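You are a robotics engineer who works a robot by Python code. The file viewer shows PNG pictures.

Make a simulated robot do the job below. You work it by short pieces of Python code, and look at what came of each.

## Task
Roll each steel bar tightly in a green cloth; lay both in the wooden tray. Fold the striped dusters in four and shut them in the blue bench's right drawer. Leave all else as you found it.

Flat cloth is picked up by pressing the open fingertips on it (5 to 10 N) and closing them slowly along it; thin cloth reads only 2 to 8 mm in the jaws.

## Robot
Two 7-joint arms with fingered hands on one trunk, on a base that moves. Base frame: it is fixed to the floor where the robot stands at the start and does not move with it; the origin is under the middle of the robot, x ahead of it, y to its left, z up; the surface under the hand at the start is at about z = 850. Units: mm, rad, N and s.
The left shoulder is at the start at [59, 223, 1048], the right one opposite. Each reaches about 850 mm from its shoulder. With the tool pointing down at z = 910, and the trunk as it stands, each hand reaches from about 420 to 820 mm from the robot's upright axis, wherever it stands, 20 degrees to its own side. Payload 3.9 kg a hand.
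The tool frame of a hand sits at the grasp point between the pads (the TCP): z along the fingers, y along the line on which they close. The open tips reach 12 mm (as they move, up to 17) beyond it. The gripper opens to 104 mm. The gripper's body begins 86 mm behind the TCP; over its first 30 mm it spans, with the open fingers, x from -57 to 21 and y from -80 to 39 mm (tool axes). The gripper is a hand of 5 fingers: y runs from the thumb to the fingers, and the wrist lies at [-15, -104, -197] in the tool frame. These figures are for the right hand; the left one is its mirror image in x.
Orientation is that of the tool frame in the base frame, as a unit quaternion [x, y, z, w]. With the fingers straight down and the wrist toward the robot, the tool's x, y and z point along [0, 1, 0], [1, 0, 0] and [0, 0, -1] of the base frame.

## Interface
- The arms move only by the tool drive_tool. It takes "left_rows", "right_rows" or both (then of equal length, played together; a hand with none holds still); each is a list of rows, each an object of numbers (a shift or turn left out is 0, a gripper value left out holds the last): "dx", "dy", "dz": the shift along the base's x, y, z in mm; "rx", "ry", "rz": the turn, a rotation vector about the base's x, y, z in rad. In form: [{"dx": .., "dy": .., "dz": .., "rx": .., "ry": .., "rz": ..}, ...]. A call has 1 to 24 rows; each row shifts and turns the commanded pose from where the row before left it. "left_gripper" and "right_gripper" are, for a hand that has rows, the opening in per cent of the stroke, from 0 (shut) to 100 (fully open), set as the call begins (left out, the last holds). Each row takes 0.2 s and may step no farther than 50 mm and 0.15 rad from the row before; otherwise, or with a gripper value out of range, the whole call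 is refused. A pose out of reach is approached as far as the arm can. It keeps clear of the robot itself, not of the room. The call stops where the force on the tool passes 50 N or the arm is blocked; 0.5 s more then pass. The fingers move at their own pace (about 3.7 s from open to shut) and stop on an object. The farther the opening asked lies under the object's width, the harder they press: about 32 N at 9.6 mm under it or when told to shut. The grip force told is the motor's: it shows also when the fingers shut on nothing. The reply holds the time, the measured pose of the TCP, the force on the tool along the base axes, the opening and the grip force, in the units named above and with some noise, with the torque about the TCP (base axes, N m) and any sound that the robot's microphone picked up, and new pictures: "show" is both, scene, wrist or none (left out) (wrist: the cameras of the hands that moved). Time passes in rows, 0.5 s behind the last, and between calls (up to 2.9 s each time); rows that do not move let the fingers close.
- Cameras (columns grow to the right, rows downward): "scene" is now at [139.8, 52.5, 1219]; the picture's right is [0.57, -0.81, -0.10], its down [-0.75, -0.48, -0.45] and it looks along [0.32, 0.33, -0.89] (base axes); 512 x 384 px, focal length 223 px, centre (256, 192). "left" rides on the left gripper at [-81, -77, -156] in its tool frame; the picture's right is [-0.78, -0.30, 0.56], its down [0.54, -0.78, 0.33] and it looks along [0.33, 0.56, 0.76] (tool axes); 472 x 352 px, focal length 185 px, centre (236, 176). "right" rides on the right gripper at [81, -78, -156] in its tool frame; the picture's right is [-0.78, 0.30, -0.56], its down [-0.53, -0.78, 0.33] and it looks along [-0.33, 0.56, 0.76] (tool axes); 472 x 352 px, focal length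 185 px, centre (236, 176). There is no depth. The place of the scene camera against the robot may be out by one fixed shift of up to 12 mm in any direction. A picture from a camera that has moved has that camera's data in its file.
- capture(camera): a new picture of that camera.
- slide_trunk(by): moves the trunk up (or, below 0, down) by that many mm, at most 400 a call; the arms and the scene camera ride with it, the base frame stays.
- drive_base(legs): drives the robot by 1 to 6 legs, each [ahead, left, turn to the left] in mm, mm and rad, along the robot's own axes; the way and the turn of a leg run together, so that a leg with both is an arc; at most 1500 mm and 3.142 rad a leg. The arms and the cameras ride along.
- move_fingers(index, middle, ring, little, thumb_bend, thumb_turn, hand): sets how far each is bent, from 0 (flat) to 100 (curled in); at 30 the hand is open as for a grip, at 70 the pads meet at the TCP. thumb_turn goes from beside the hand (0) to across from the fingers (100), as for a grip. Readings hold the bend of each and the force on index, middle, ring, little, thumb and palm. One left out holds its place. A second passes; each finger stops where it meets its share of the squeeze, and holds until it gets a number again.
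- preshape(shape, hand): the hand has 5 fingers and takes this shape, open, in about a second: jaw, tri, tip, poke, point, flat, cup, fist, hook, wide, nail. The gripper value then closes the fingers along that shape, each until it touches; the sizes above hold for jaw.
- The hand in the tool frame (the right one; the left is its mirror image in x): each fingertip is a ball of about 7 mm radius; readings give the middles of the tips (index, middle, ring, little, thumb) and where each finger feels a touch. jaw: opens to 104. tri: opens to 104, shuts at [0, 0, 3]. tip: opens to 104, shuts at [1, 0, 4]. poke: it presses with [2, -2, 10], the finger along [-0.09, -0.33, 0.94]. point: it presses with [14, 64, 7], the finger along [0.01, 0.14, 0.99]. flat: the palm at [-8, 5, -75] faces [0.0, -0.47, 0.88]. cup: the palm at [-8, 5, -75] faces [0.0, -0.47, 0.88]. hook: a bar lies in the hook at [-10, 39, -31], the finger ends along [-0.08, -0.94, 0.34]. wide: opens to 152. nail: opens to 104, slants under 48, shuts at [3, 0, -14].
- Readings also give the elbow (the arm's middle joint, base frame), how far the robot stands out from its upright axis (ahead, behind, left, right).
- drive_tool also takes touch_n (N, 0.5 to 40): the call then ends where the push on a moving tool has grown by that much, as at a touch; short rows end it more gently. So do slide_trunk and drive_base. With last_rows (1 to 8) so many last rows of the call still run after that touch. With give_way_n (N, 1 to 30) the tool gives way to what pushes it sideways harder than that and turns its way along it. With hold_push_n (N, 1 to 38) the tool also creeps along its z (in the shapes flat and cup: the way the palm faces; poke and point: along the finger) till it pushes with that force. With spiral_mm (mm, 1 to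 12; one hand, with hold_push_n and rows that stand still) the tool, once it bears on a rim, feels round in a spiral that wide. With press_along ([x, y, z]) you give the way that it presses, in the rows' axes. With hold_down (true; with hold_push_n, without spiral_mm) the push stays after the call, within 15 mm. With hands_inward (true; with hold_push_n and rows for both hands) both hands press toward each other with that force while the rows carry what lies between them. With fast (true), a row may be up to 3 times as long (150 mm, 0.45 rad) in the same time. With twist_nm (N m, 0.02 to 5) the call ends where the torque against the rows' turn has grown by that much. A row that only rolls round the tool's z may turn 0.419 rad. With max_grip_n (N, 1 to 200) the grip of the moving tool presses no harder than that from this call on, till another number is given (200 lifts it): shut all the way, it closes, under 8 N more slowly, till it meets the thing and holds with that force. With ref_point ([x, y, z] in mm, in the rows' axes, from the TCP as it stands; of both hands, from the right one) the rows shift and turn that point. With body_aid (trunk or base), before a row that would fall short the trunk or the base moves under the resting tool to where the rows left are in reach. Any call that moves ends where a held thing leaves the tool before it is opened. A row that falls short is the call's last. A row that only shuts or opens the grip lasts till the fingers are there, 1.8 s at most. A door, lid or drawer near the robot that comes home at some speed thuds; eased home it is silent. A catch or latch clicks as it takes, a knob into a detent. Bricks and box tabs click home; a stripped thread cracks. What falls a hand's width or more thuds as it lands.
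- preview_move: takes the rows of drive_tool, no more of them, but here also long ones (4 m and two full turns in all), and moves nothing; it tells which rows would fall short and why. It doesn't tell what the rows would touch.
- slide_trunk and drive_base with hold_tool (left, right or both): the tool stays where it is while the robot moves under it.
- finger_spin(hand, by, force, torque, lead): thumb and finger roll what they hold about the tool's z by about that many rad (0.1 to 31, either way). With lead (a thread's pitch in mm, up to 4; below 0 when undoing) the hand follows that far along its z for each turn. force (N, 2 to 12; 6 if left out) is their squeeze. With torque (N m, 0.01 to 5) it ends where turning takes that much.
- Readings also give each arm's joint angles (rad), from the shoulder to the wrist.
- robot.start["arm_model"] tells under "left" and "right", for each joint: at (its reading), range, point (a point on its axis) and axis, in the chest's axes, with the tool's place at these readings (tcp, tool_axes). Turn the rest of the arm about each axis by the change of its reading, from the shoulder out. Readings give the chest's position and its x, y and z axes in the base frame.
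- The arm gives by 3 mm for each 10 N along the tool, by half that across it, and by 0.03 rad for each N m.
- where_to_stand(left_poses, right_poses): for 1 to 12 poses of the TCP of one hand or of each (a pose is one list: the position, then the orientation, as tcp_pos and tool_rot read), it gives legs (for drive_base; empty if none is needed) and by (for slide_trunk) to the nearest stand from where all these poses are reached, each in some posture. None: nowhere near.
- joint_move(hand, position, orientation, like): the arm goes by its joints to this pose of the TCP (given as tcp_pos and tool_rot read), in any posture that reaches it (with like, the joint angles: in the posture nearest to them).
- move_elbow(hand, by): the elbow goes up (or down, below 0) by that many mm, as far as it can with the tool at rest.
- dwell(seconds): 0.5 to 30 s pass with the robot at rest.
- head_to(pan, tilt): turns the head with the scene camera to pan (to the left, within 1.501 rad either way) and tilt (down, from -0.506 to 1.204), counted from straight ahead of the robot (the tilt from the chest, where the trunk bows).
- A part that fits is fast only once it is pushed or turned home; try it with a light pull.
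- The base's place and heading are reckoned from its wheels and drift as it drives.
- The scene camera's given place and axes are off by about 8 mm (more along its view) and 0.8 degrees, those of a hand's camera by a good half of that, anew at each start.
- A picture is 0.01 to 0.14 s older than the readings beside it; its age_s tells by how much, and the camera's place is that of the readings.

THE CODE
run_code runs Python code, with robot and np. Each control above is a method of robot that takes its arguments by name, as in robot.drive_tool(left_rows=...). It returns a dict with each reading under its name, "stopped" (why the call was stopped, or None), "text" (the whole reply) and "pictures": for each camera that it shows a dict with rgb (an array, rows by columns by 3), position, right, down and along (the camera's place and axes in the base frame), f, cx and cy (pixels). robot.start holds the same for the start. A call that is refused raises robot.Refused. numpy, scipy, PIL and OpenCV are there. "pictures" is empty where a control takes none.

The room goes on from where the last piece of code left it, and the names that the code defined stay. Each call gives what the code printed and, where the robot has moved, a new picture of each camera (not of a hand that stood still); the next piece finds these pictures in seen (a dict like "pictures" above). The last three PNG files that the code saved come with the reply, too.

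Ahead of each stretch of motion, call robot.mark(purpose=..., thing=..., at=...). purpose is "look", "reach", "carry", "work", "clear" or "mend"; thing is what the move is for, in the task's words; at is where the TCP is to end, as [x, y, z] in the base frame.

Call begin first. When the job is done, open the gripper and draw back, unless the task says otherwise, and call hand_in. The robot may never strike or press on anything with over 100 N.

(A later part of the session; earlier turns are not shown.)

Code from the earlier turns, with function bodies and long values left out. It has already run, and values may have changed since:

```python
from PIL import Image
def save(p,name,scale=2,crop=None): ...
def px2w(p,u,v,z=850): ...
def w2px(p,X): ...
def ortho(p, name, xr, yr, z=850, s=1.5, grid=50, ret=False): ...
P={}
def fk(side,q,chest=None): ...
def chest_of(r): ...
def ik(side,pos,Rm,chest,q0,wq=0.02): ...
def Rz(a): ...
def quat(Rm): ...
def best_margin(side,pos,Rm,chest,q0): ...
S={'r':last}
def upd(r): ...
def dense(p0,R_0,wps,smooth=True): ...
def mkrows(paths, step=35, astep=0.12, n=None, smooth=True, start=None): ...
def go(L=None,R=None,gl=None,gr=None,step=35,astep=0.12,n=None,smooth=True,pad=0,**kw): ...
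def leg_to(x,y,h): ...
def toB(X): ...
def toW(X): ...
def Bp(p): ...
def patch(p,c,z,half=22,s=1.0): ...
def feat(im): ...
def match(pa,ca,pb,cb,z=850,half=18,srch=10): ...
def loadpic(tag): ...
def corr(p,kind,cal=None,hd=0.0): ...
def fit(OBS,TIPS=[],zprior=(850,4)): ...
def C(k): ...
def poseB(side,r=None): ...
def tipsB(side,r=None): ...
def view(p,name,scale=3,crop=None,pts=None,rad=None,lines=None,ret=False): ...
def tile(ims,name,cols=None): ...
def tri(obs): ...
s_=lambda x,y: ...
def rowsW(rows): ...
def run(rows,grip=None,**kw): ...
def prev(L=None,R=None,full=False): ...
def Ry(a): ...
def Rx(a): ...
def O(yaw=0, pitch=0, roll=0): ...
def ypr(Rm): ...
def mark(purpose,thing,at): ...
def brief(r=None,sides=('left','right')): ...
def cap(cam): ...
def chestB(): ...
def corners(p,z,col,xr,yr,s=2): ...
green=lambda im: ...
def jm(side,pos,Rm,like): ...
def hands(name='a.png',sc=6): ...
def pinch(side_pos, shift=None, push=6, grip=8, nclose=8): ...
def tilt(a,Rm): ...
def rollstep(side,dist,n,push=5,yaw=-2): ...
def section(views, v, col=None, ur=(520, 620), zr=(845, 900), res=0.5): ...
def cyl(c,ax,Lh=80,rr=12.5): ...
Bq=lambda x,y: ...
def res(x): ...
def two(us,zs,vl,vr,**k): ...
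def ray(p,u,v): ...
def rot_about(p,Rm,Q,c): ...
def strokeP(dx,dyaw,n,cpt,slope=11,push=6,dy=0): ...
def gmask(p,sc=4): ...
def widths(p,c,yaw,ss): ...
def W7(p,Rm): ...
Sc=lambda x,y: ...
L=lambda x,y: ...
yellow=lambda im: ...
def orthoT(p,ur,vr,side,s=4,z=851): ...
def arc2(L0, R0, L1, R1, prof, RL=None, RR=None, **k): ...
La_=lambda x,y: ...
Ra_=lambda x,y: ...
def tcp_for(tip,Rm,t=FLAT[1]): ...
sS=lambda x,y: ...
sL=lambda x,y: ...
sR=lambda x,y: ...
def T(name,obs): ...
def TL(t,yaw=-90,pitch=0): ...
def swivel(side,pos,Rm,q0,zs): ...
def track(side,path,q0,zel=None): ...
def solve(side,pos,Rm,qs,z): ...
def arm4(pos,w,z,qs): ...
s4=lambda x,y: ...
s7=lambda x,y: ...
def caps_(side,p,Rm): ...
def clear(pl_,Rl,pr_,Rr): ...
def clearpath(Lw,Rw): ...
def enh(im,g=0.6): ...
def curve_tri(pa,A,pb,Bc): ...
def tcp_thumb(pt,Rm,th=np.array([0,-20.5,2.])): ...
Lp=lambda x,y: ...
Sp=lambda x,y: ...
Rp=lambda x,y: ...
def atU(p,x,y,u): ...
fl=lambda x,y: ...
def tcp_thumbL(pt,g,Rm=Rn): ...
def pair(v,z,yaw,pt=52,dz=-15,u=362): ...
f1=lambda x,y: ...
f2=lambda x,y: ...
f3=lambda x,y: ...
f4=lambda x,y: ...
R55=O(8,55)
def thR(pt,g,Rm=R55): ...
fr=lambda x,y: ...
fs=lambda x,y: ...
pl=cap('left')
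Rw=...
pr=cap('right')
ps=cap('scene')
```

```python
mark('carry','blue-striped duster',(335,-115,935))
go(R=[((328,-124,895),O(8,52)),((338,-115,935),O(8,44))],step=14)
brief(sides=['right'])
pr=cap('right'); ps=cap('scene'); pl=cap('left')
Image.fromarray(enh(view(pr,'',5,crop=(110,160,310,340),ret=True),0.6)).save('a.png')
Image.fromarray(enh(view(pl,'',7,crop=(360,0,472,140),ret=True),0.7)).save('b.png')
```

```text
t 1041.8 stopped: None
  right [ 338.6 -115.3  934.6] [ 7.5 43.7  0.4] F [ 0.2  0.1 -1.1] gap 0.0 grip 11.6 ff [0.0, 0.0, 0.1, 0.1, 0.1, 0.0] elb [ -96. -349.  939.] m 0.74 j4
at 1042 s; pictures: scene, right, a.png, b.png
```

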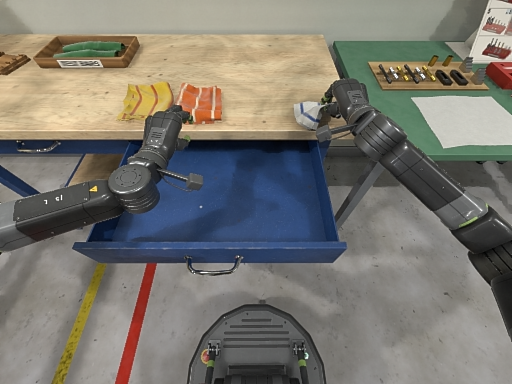

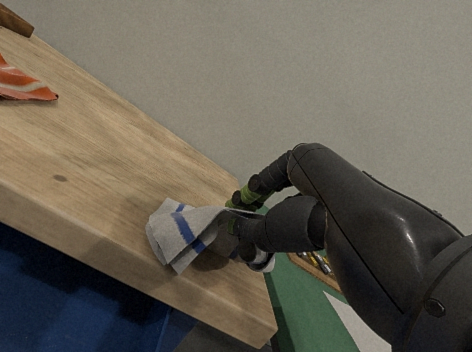

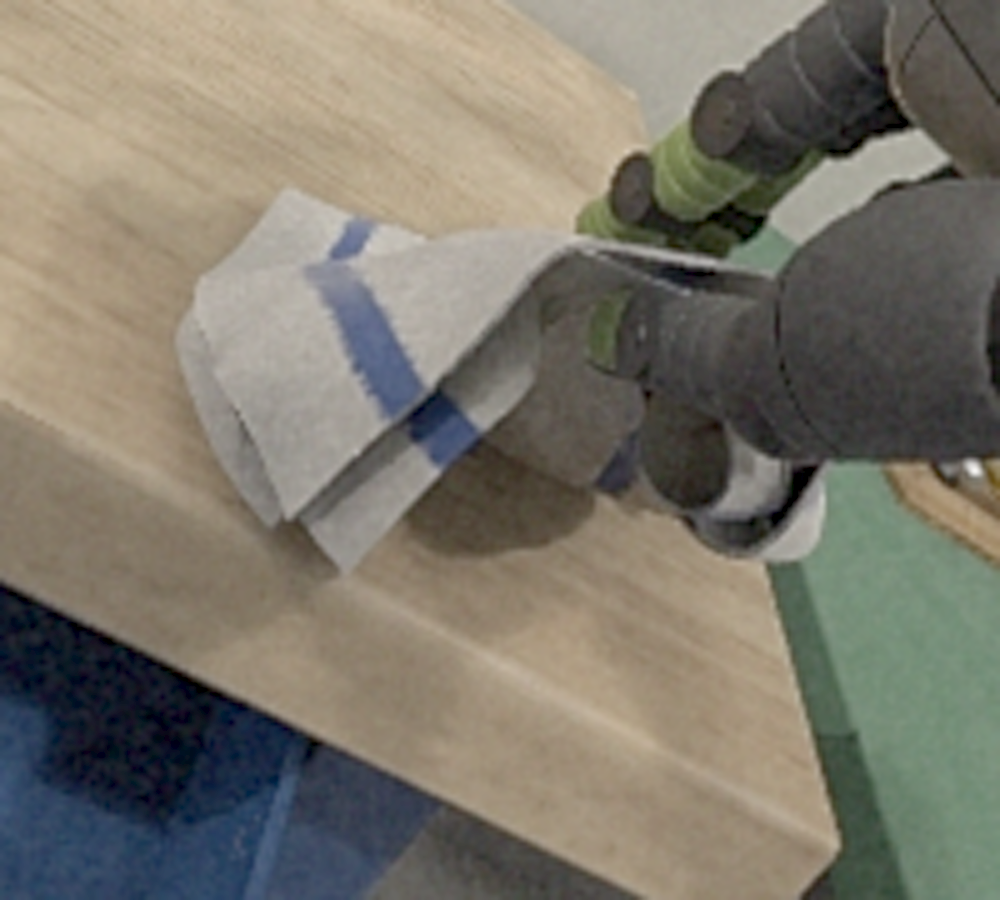

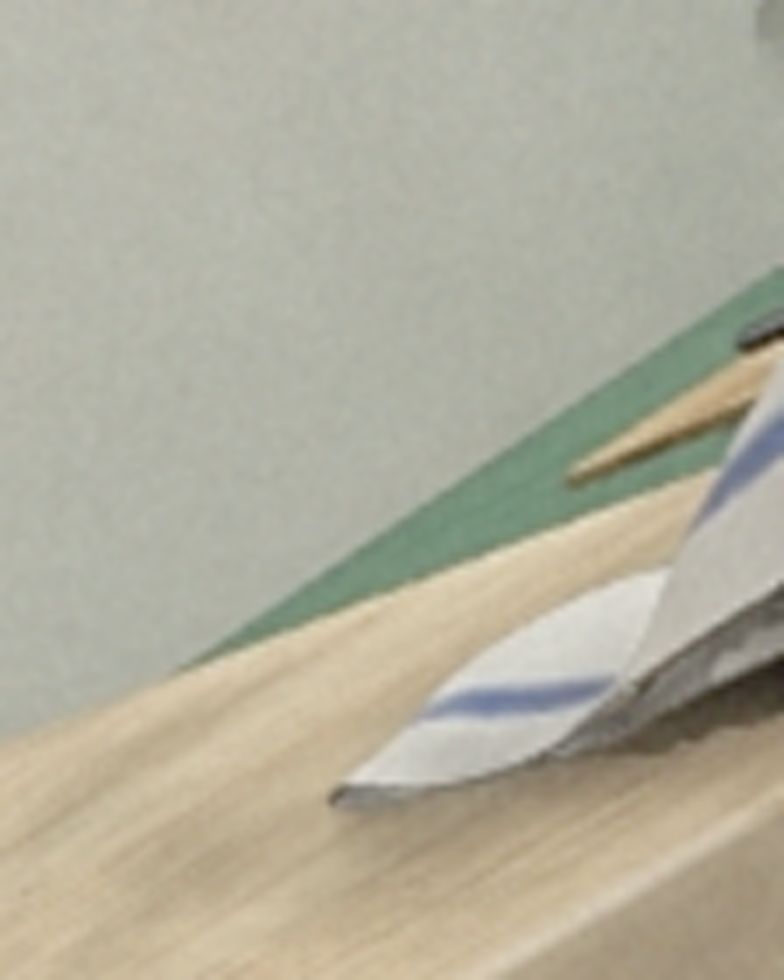

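```python
Rw=[((350,-85,985),O(8,26)),((335,-35,1025),O(8,12)),((290,10,1015),O(8,6)),((278,18,950),O(8,5)),((275,18,880),O(8,5))]
prev(R=Rw+[((220,15,800),O(8,10)),((150,0,740),O(8,14)),((120,-25,716),O(8,15))])
lp=poseB('left',S['r']); clearpath([lp]*len(Rw),Rw)
```

```text
PREV: every row is in reach
clear [(np.float64(227.4), 0, 0), (np.float64(232.4), 4, 0), (np.float64(200.9), 4, 0), (np.float64(159.1), 4, 0), (np.float64(120.2), 0, 0)]
at 1042 s; pictures: scene
```

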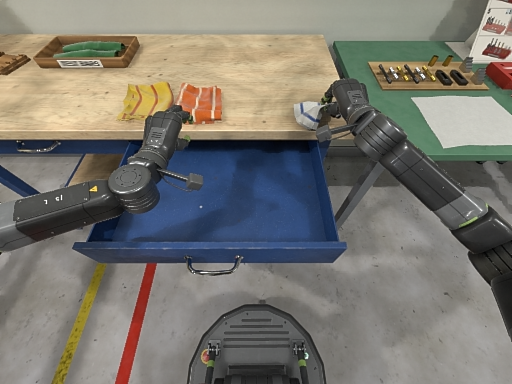

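```python
mark('carry','blue-striped duster',(275,18,880))
go(R=Rw,step=24)
brief(sides=['right'])
pr=cap('right'); ps=cap('scene'); pl=cap('left')
Image.fromarray(enh(view(pr,'',5,crop=(110,160,310,340),ret=True),0.6)).save('a.png')
Image.fromarray(enh(view(pl,'',4,crop=(280,60,472,300),ret=True),0.7)).save('b.png')
```

```text
t 1045.2 stopped: None
  right [275.   18.4 880. ] [ 8.3  5.1 -0.1] F [-0.1  0.  -0.8] gap 0.0 grip 11.7 ff [0.0, 0.0, 0.0, 0.0, 0.1, 0.0] elb [  -5. -258.  985.] m 0.61 j6
at 1047 s; pictures: scene, right, a.png, b.png
```

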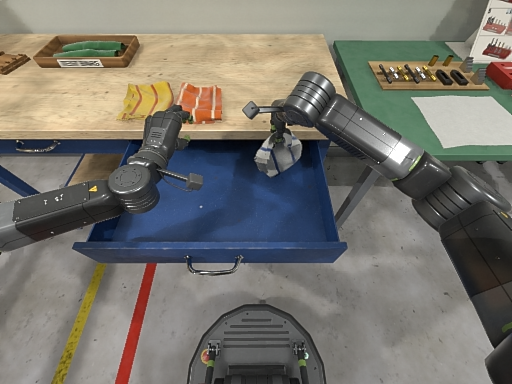

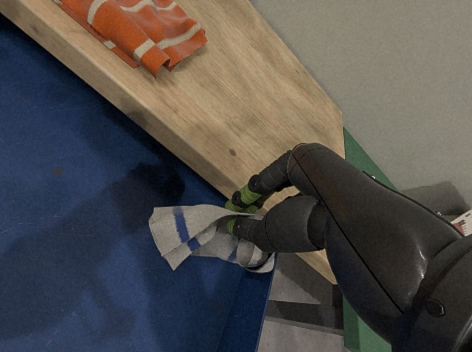

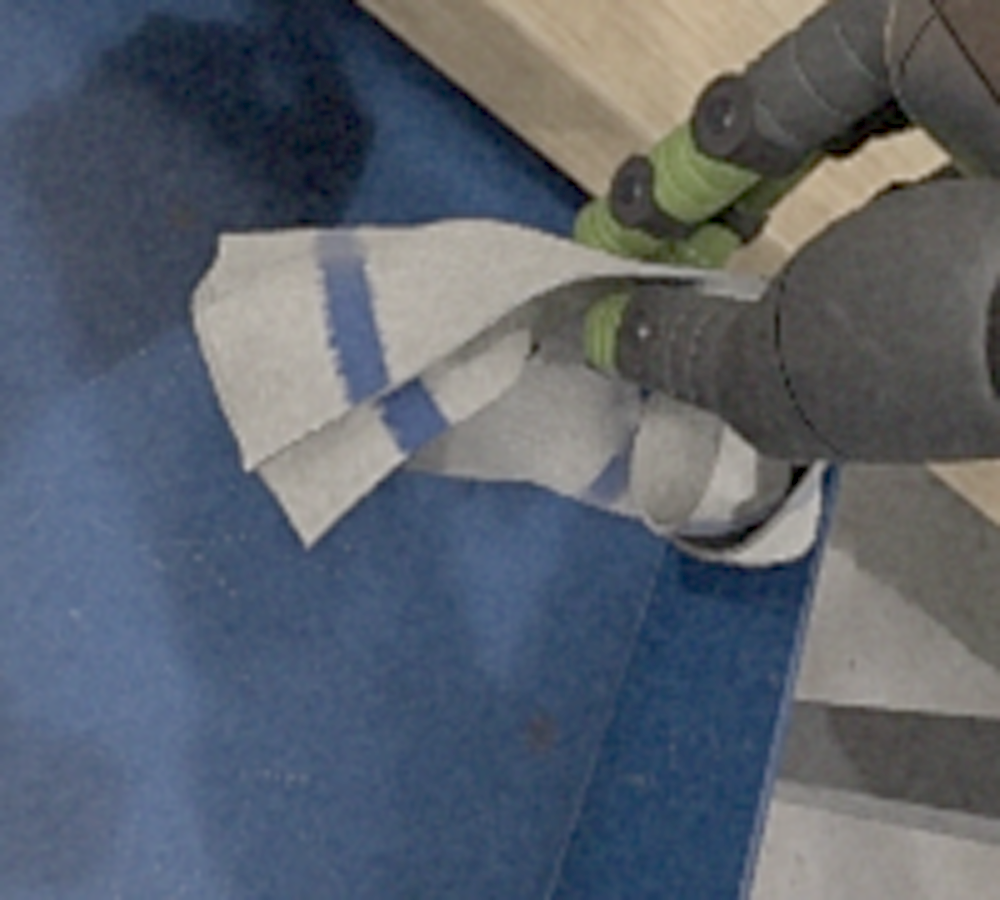

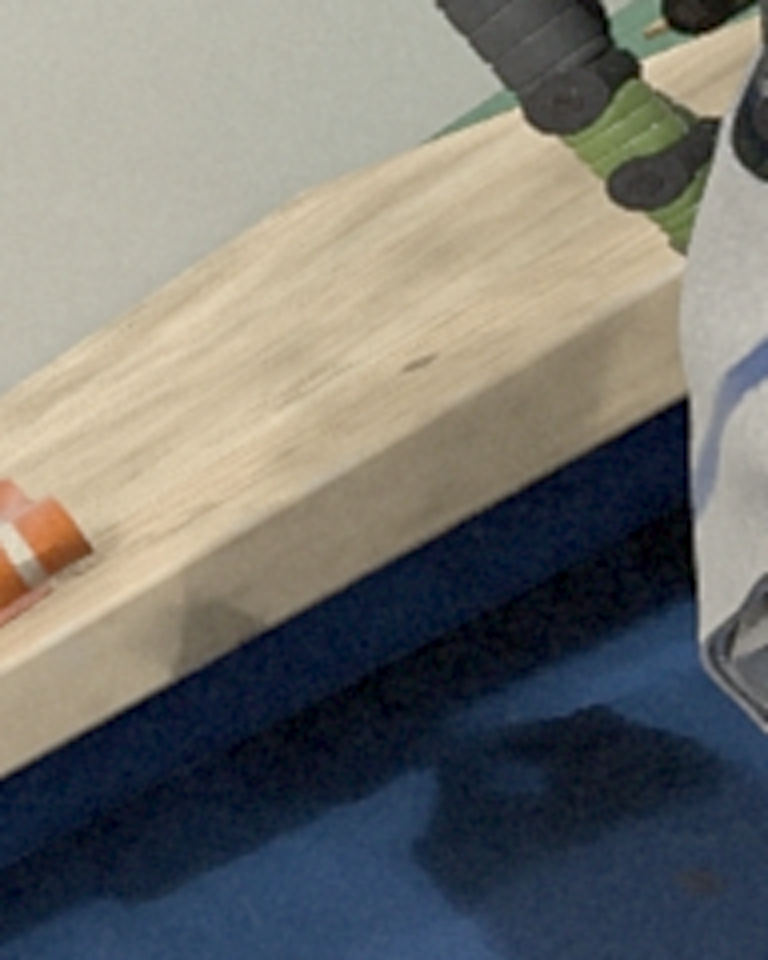

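```python
Image.fromarray(enh(view(ps,'',11,crop=(240,115,320,190),ret=True),0.7)).save('a.png')
fr=lambda x,y:(pr,(110+x/5,160+y/5))
T('corner2',[fr(308,548),(ps,(271,177))])
```

```text
corner2 [221.9  26.2 767.1] [[-5.5, -0.9], [2.0, -0.9]]
at 1047 s; pictures: a.png
```

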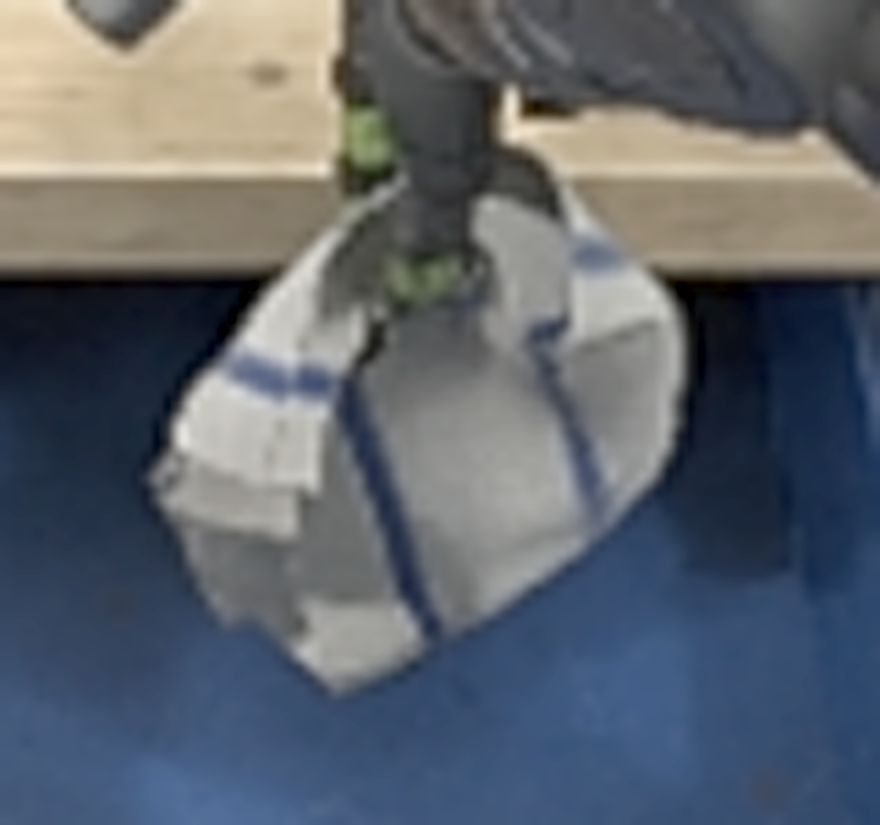

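```python
Rw=[((295,50,872),O(6,20)),((285,52,856),O(6,26)),((248,48,843),O(5,32)),((212,38,812),O(4,34)),((182,20,772),O(3,29))]
Rw2=[((152,-8,740),O(3,18)),((128,-34,718),O(3,8))]
prev(R=Rw+Rw2); clearpath([lp]*7,Rw+Rw2)
```

```text
PREV: every row is in reach
clear [(np.float64(79.2), 0, 0), (np.float64(60.3), 0, 0), (np.float64(45.1), 0, 0), (np.float64(45.1), 0, 0), (np.float64(67.5), 0, 0), (np.float64(99.8), 0, 0), (np.float64(125.8), 0, 0)]
at 1047 s; pictures: scene
```

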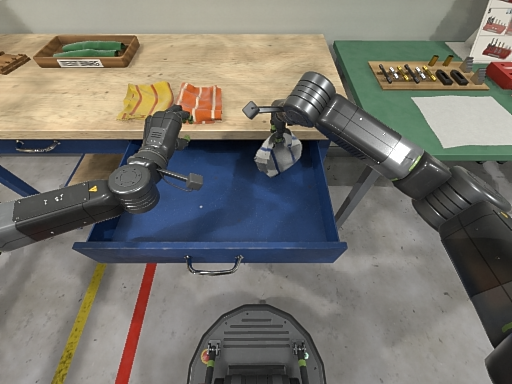

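```python
mark('carry','blue-striped duster',(128,-34,718))
go(R=Rw,step=17)
brief(sides=['right'])
pr=cap('right'); ps=cap('scene'); pl=cap('left')
Image.fromarray(enh(view(pr,'',5,crop=(90,140,300,330),ret=True),0.6)).save('a.png')
Image.fromarray(enh(view(ps,'',8,crop=(225,130,335,230),ret=True),0.7)).save('b.png')
Image.fromarray(enh(view(pl,'',4,crop=(280,150,472,352),ret=True),0.6)).save('c.png')
```

```text
t 1049.4 stopped: None
  right [181.1  19.7 772.7] [ 3.  29.1  0. ] F [ 0.1  0.2 -0.7] gap 0.0 grip 12.5 ff [0.1, 0.2, 0.0, 0.0, 0.0, 0.0] elb [ -98. -295.  889.] m 0.54 j4
at 1050 s; pictures: scene, right, a.png, b.png, c.png
```

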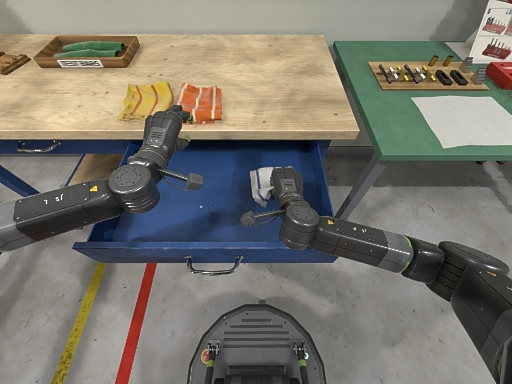

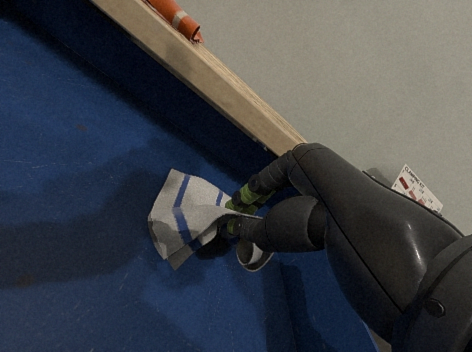

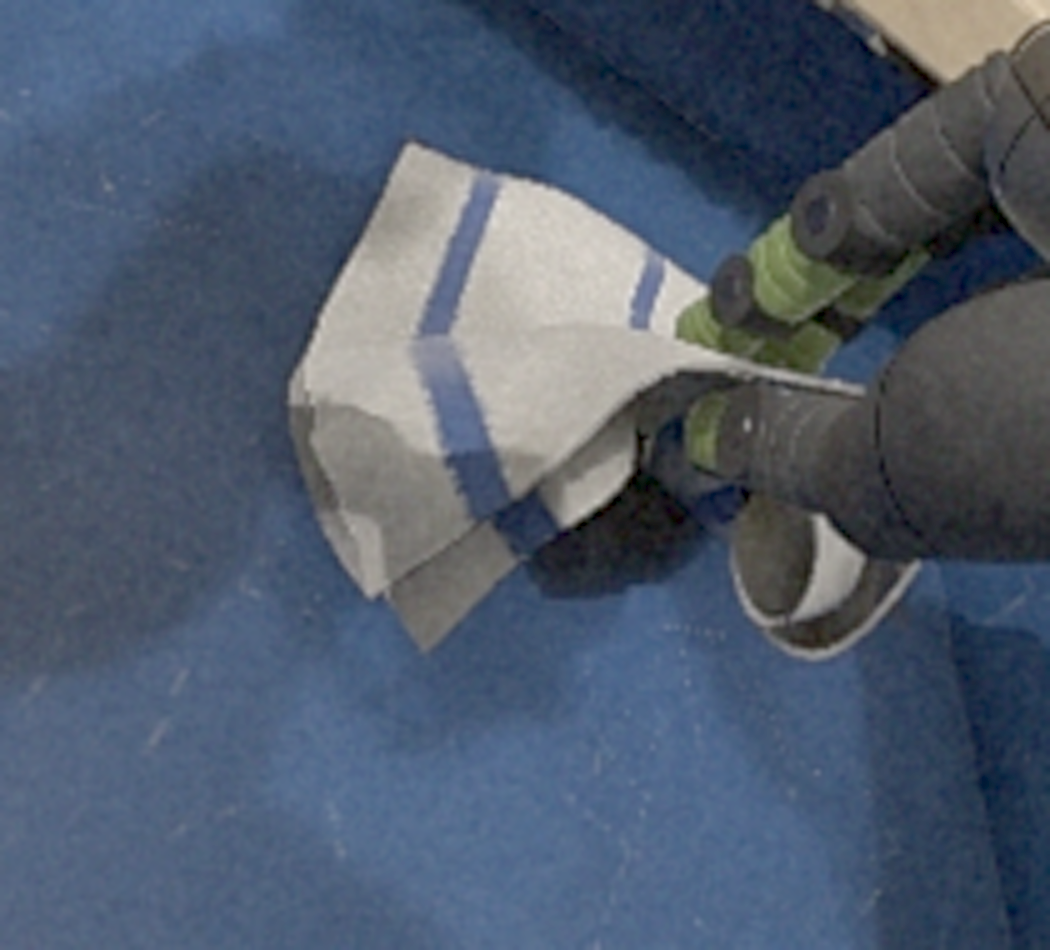

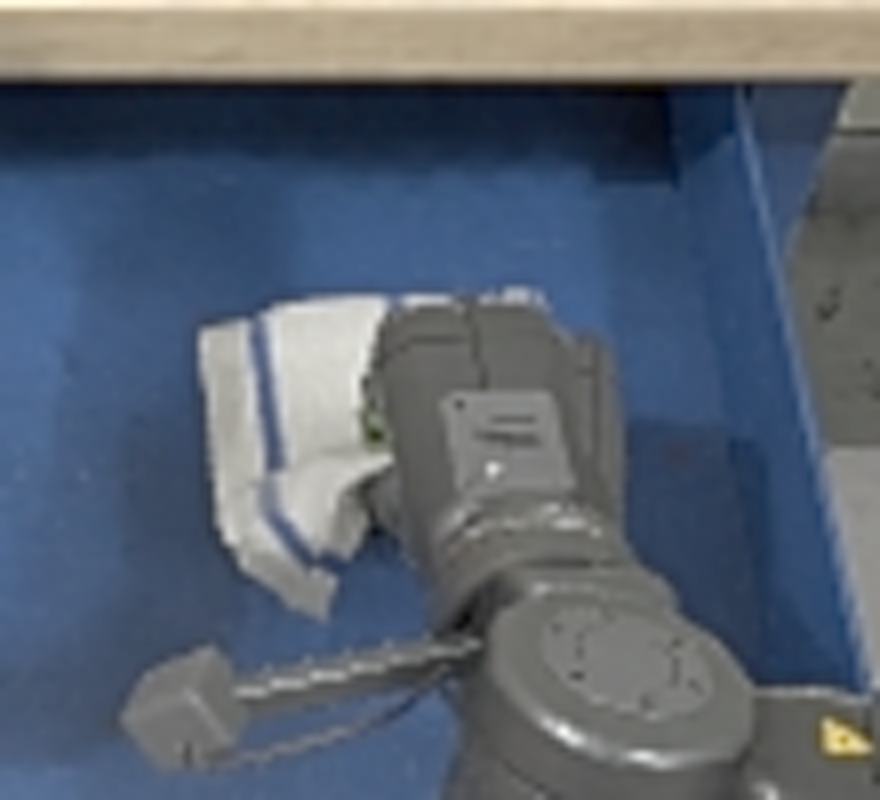

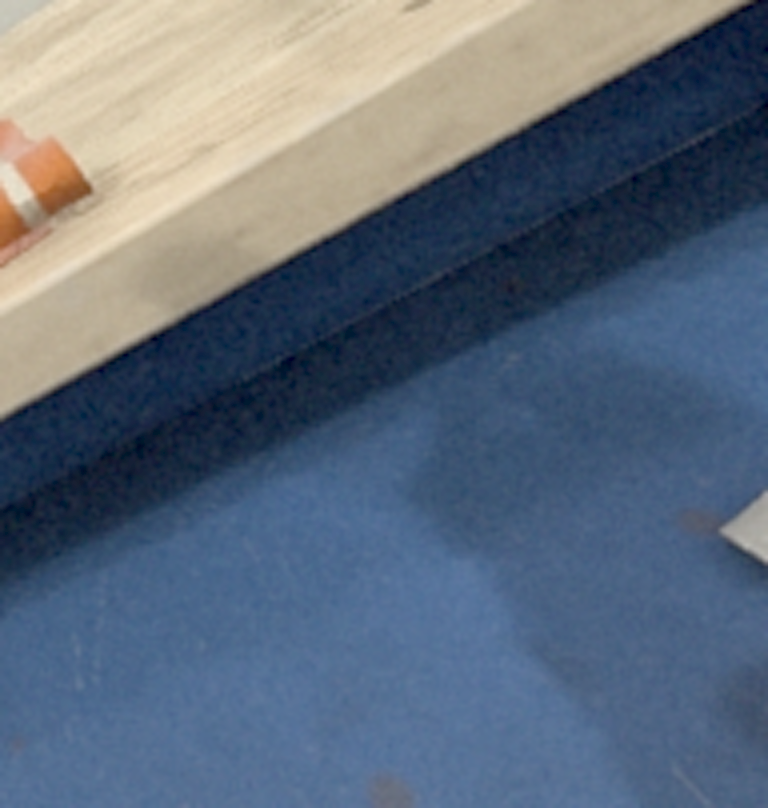

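```python
Rw2=[((163,0,748),O(3,21)),((145,-20,730),O(3,14)),((130,-34,718),O(3,9))]
go(R=Rw2,step=11,touch_n=6)
brief(sides=['right'])
pr=cap('right'); ps=cap('scene')
Image.fromarray(enh(view(pr,'',5,crop=(90,100,300,290),ret=True),0.6)).save('a.png')
Image.fromarray(enh(view(ps,'',8,crop=(235,140,345,240),ret=True),0.7)).save('b.png')
```

```text
t 1053.9 stopped: None
  right [130.  -34.2 718.4] [ 3.1  8.9 -0.2] F [0.2 0.5 1.3] gap 0.0 grip 12.0 ff [0.1, 0.1, 0.1, 0.0, 0.0, 0.0] elb [-117. -337.  907.] m 0.48 j4
at 1054 s; pictures: scene, right, a.png, b.png
```

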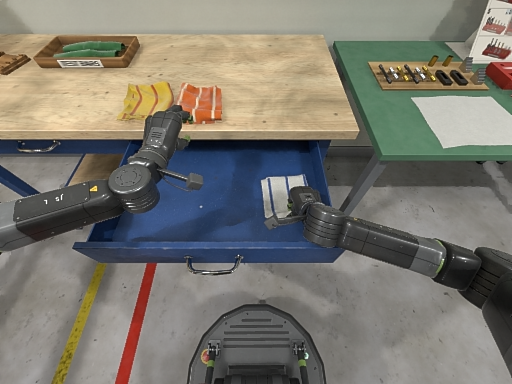

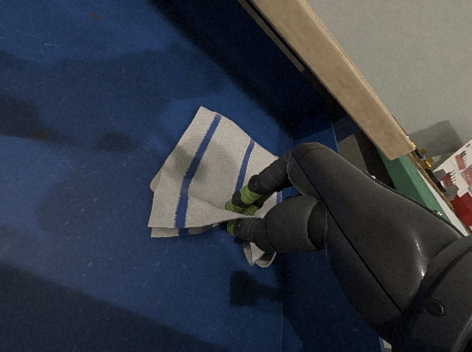

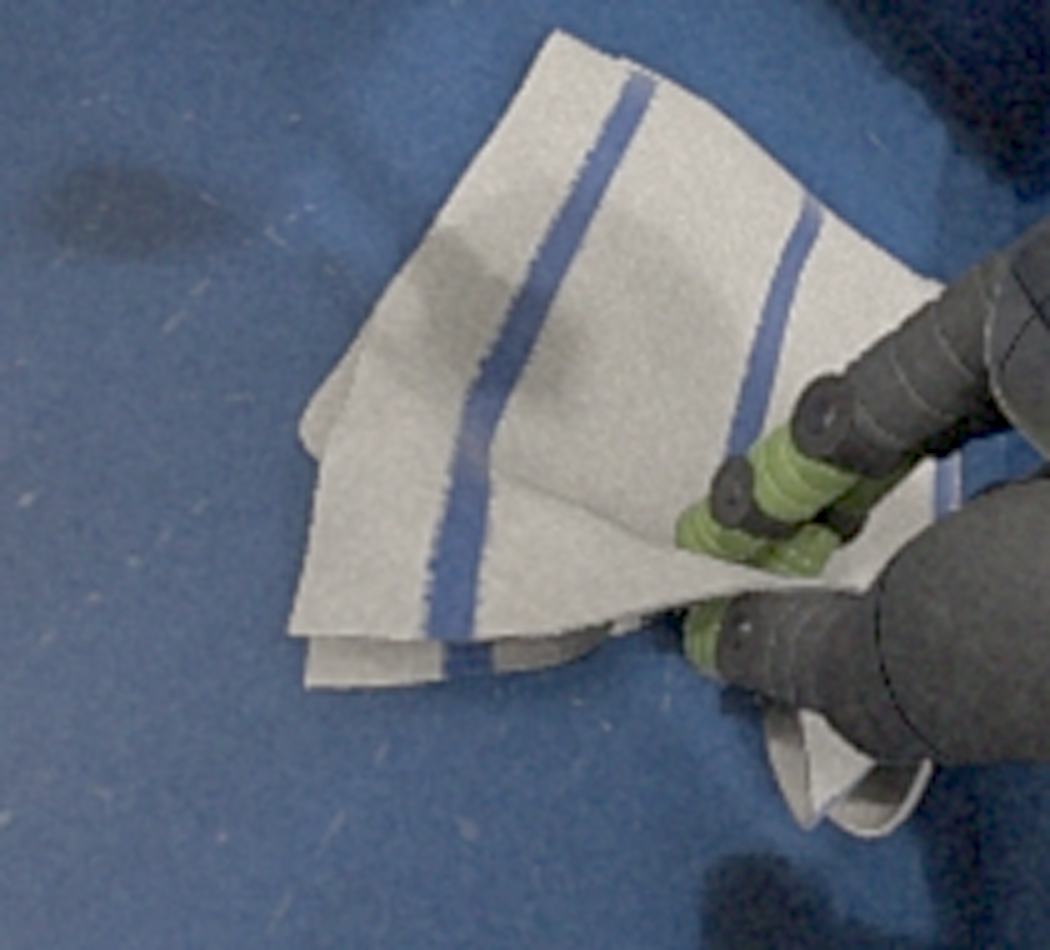

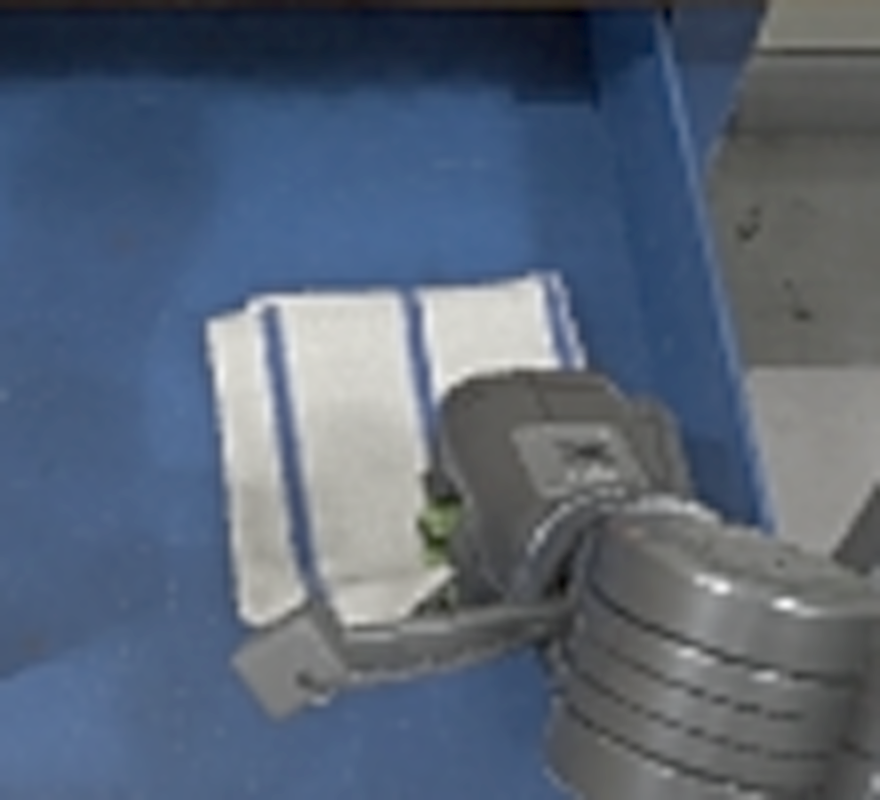

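```python
Image.fromarray(enh(view(pr,'',10,crop=(135,150,235,250),ret=True),0.8)).save('a.png')
ortho(pr,'o0.png',(70,320),(-120,110),z=704,s=4,grid=25)
pl=cap('left'); Image.fromarray(enh(view(pl,'',6,crop=(372,230,472,352),ret=True),0.6)).save('c.png')
```

```text
at 1054 s; pictures: a.png, o0.png, c.png
```

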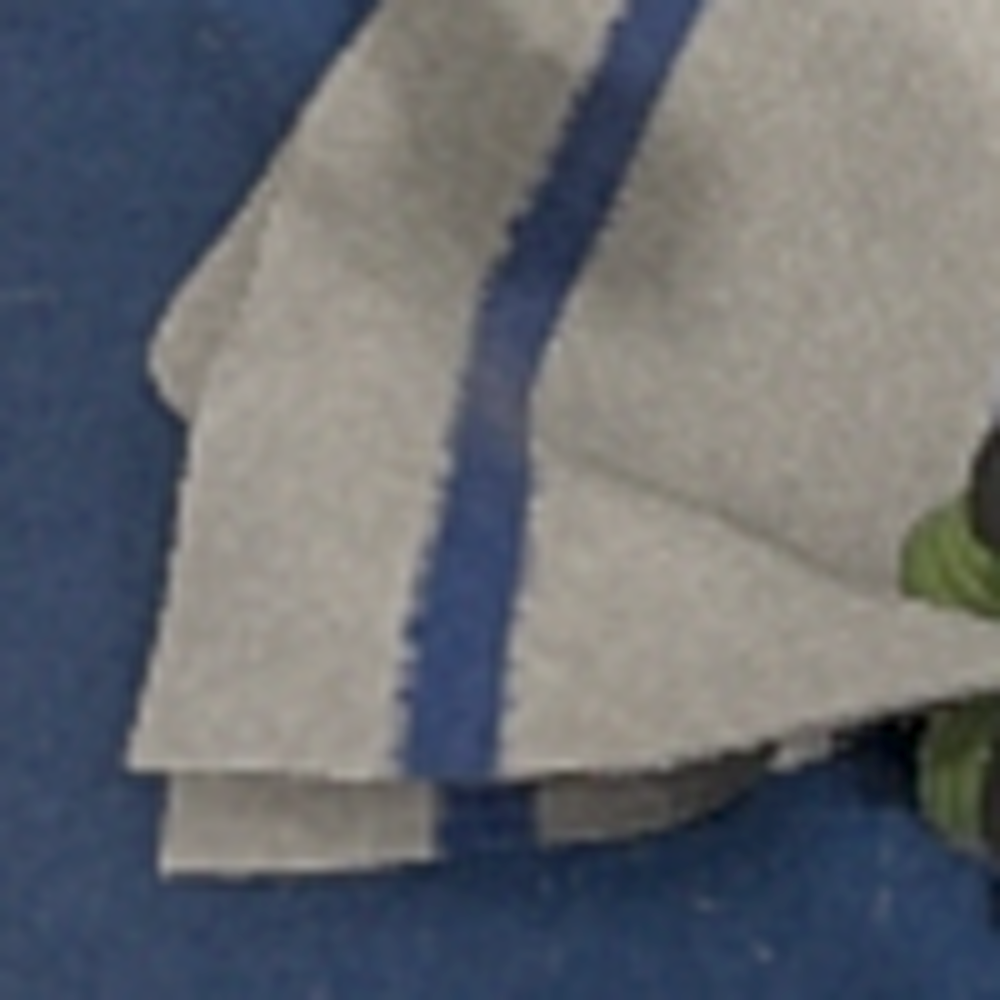

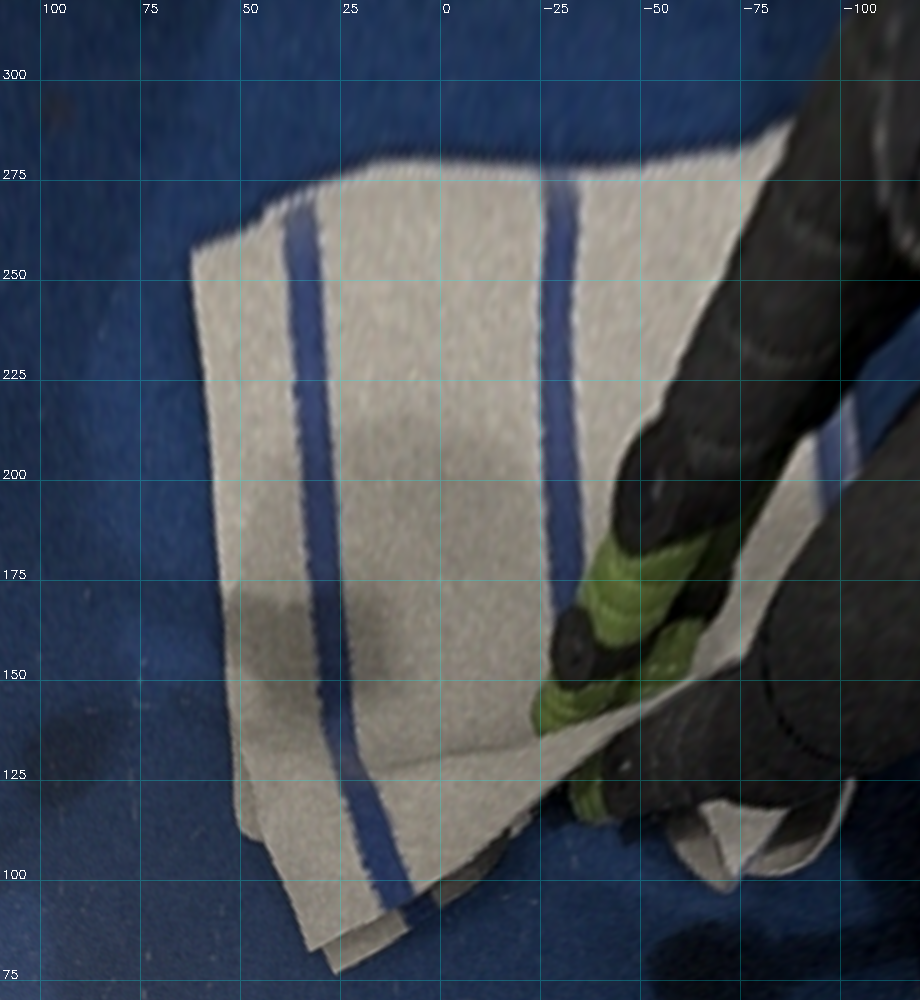

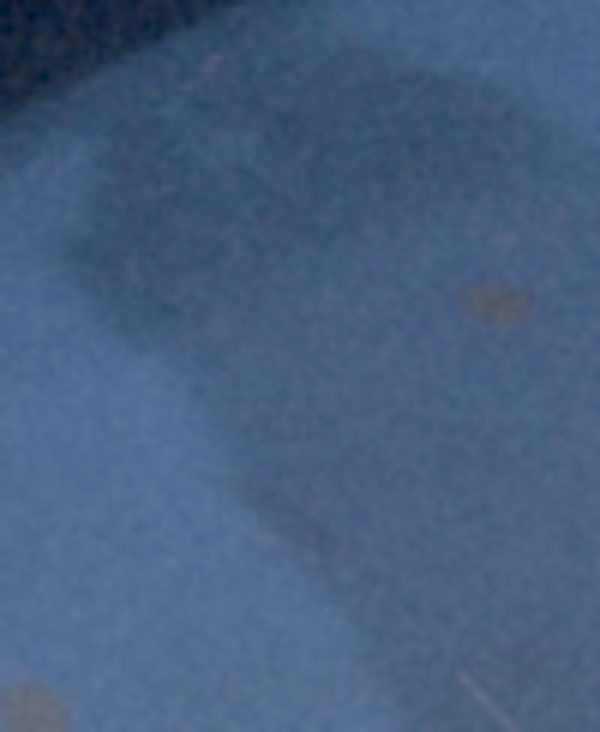

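```python
mark('clear','blue-striped duster',(190,-40,860))
go(R=[((126,-34,722),O(3,8))],gr=36,n=5,pad=1)
go(R=[((122,-34,750),O(3,8)),((140,-40,805),O(4,12)),((185,-55,870),O(6,20))],step=24)
brief(sides=['right'])
pr=cap('right'); ps=cap('scene')
ortho(pr,'o0.png',(60,320),(-130,110),z=704,s=4,grid=25)
Image.fromarray(enh(view(pr,'',5,crop=(120,150,320,340),ret=True),0.7)).save('a.png')
Image.fromarray(enh(view(ps,'',8,crop=(235,140,345,240),ret=True),0.7)).save('b.png')
```

```text
t 1057.9 stopped: None
  right [184.3 -54.5 869.3] [ 5.9 19.7 -0.1] F [ 0.1 -0.   0.1] gap 36.4 grip 0.0 ff [0.0, 0.0, 0.1, 0.0, 0.0, 0.0] elb [ -90. -362.  964.] m 0.33 j4
at 1058 s; pictures: scene, right, o0.png, a.png, b.png
```

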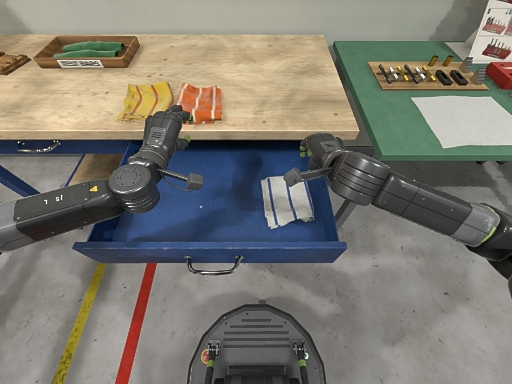

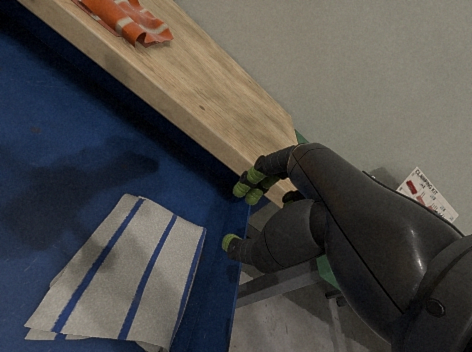

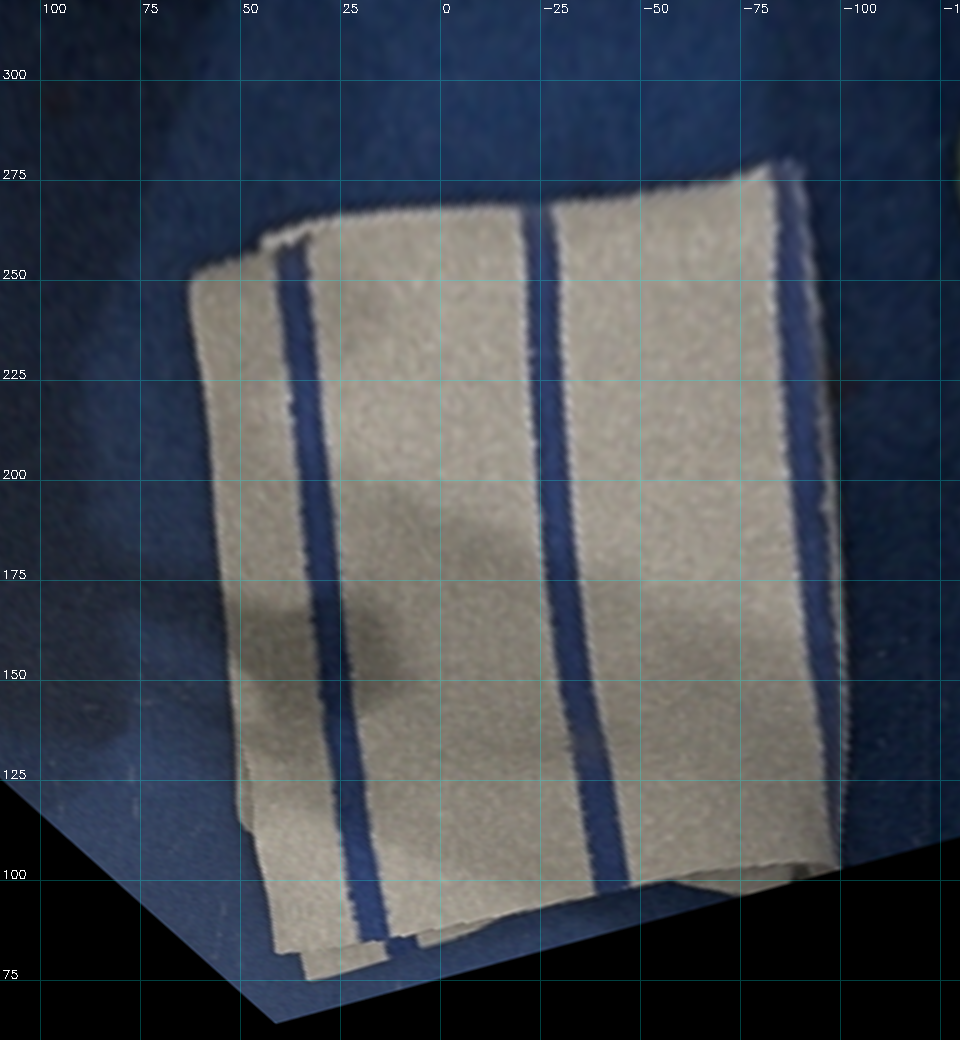

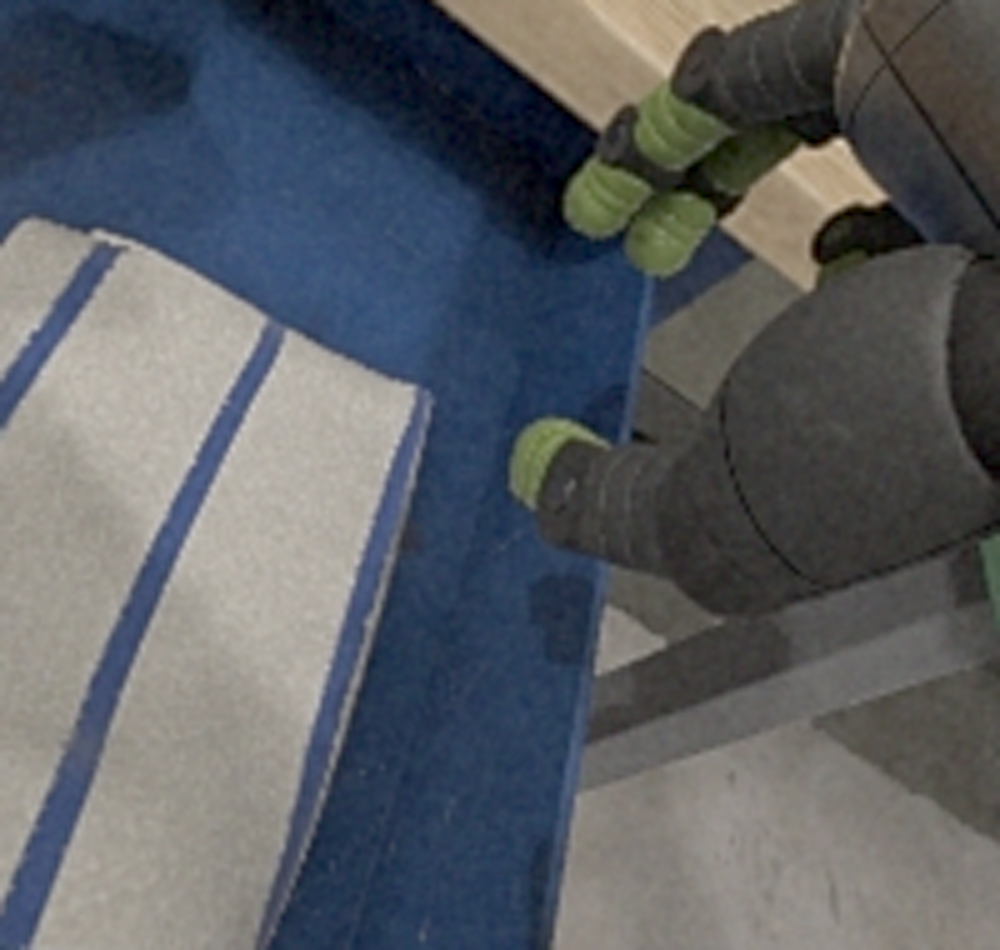

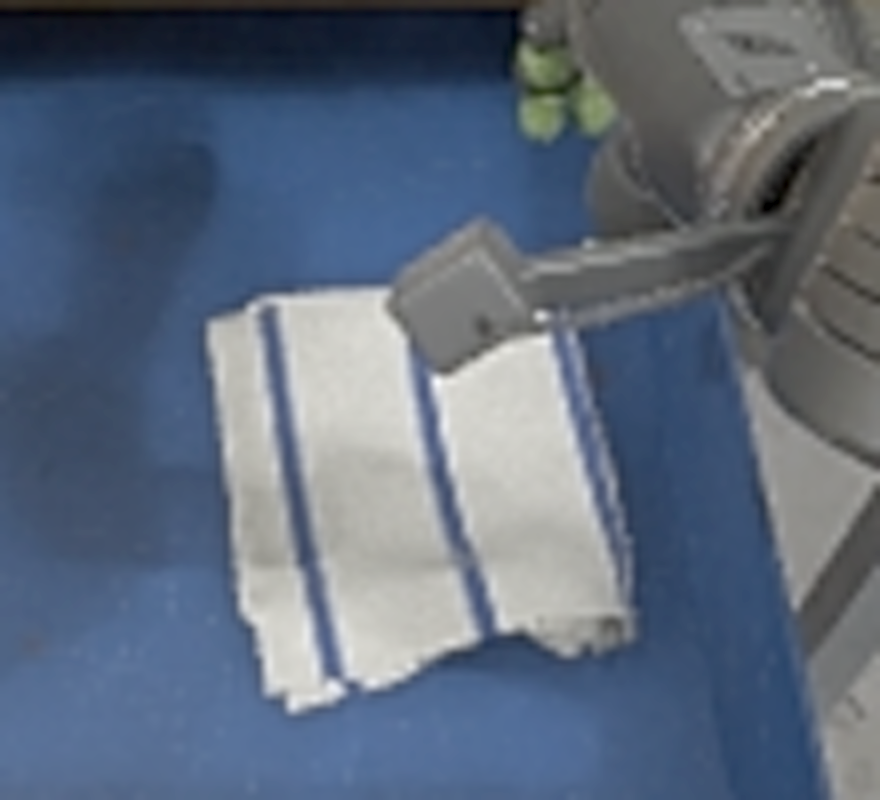

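```python
pl=cap('left'); P['e0l']=pl; P['e0r']=pr
a=enh(view(P['b14r'],'',8,crop=(140,40,270,175),ret=True),0.8)
b=enh(view(P['b13r'],'',8,crop=(205,0,335,135),ret=True),0.8)
tile([a,b],'a.png',2) if a.shape[1]*2<=2100 else None
Image.fromarray(enh(view(pl,'',7,crop=(150,165,320,295),ret=True),0.8)).save('b.png')
print([k for k in P.keys()][-120:])
```

```text
['s0', 'l0', 'r0', 's1', 's2', 's3', 's4', 'l1', 's5', 's6', 'l2', 'r2', 'r1', 's8', 'd0s', 'd0r', 'd0l', 'k0s', 'k0l', 'k0r', 'o0s', 'o0l', 'o0r', 'h1r', 'h1s', 'h1l', 'b1r', 'h2s', 'hdl_l', 'hdl_s', 'hdl_l2', 'hdl_s2', 'hdl_l3', 'hdl_s3', 'or_l', 'or_r', 'or_s', 'bl_s0', 'bl_r0', 'bl_r1', 'hdl_r', 'hdl_r2', 'bh_l0', 'bh_s0', 'bh_r2', 'b1', 'b2', 'b3', 'b4', 'b5', 'b5l', 'b5r', 'b6', 'b6l', 'b6r', 'b7', 'b8', 'b9', 'b10', 'b11', 'b11l', 'b11r', 'b12', 'b12r', 'b13', 'b13l', 'b13r', 'b14', 'b14l', 'b14r', 'b15', 'b15l', 'b15r', 'b16', 'b17', 'b17r', 'b17l', 'h1', 'd1', 'd1r', 'd2', 'd3', 'd3r', 'd3l', 'e0l', 'e0r']
at 1058 s; pictures: b.png
```

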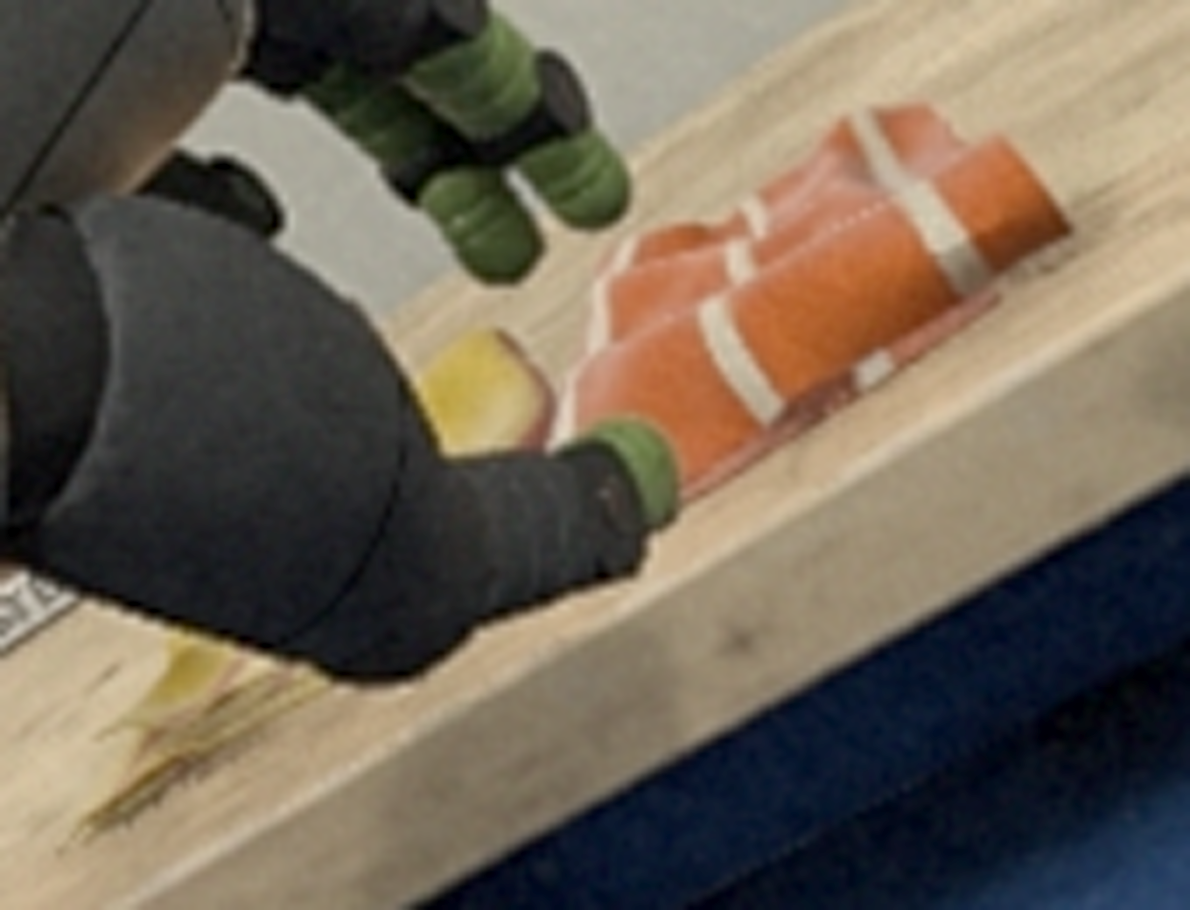

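```python
a=enh(view(P['b14r'],'',7,crop=(140,40,270,175),ret=True),0.8)
b=enh(view(P['b13r'],'',7,crop=(205,0,335,135),ret=True),0.8)
tile([a,b],'a.png',2)
tile([view(P['or_l'],'',2,ret=True),view(P['or_r'],'',2,ret=True)],'b.png',2)
ortho(P['b1'],'o0.png',(320,600),(160,540),z=858,s=4,grid=50)
```

```text
at 1058 s; pictures: a.png, b.png, o0.png
```

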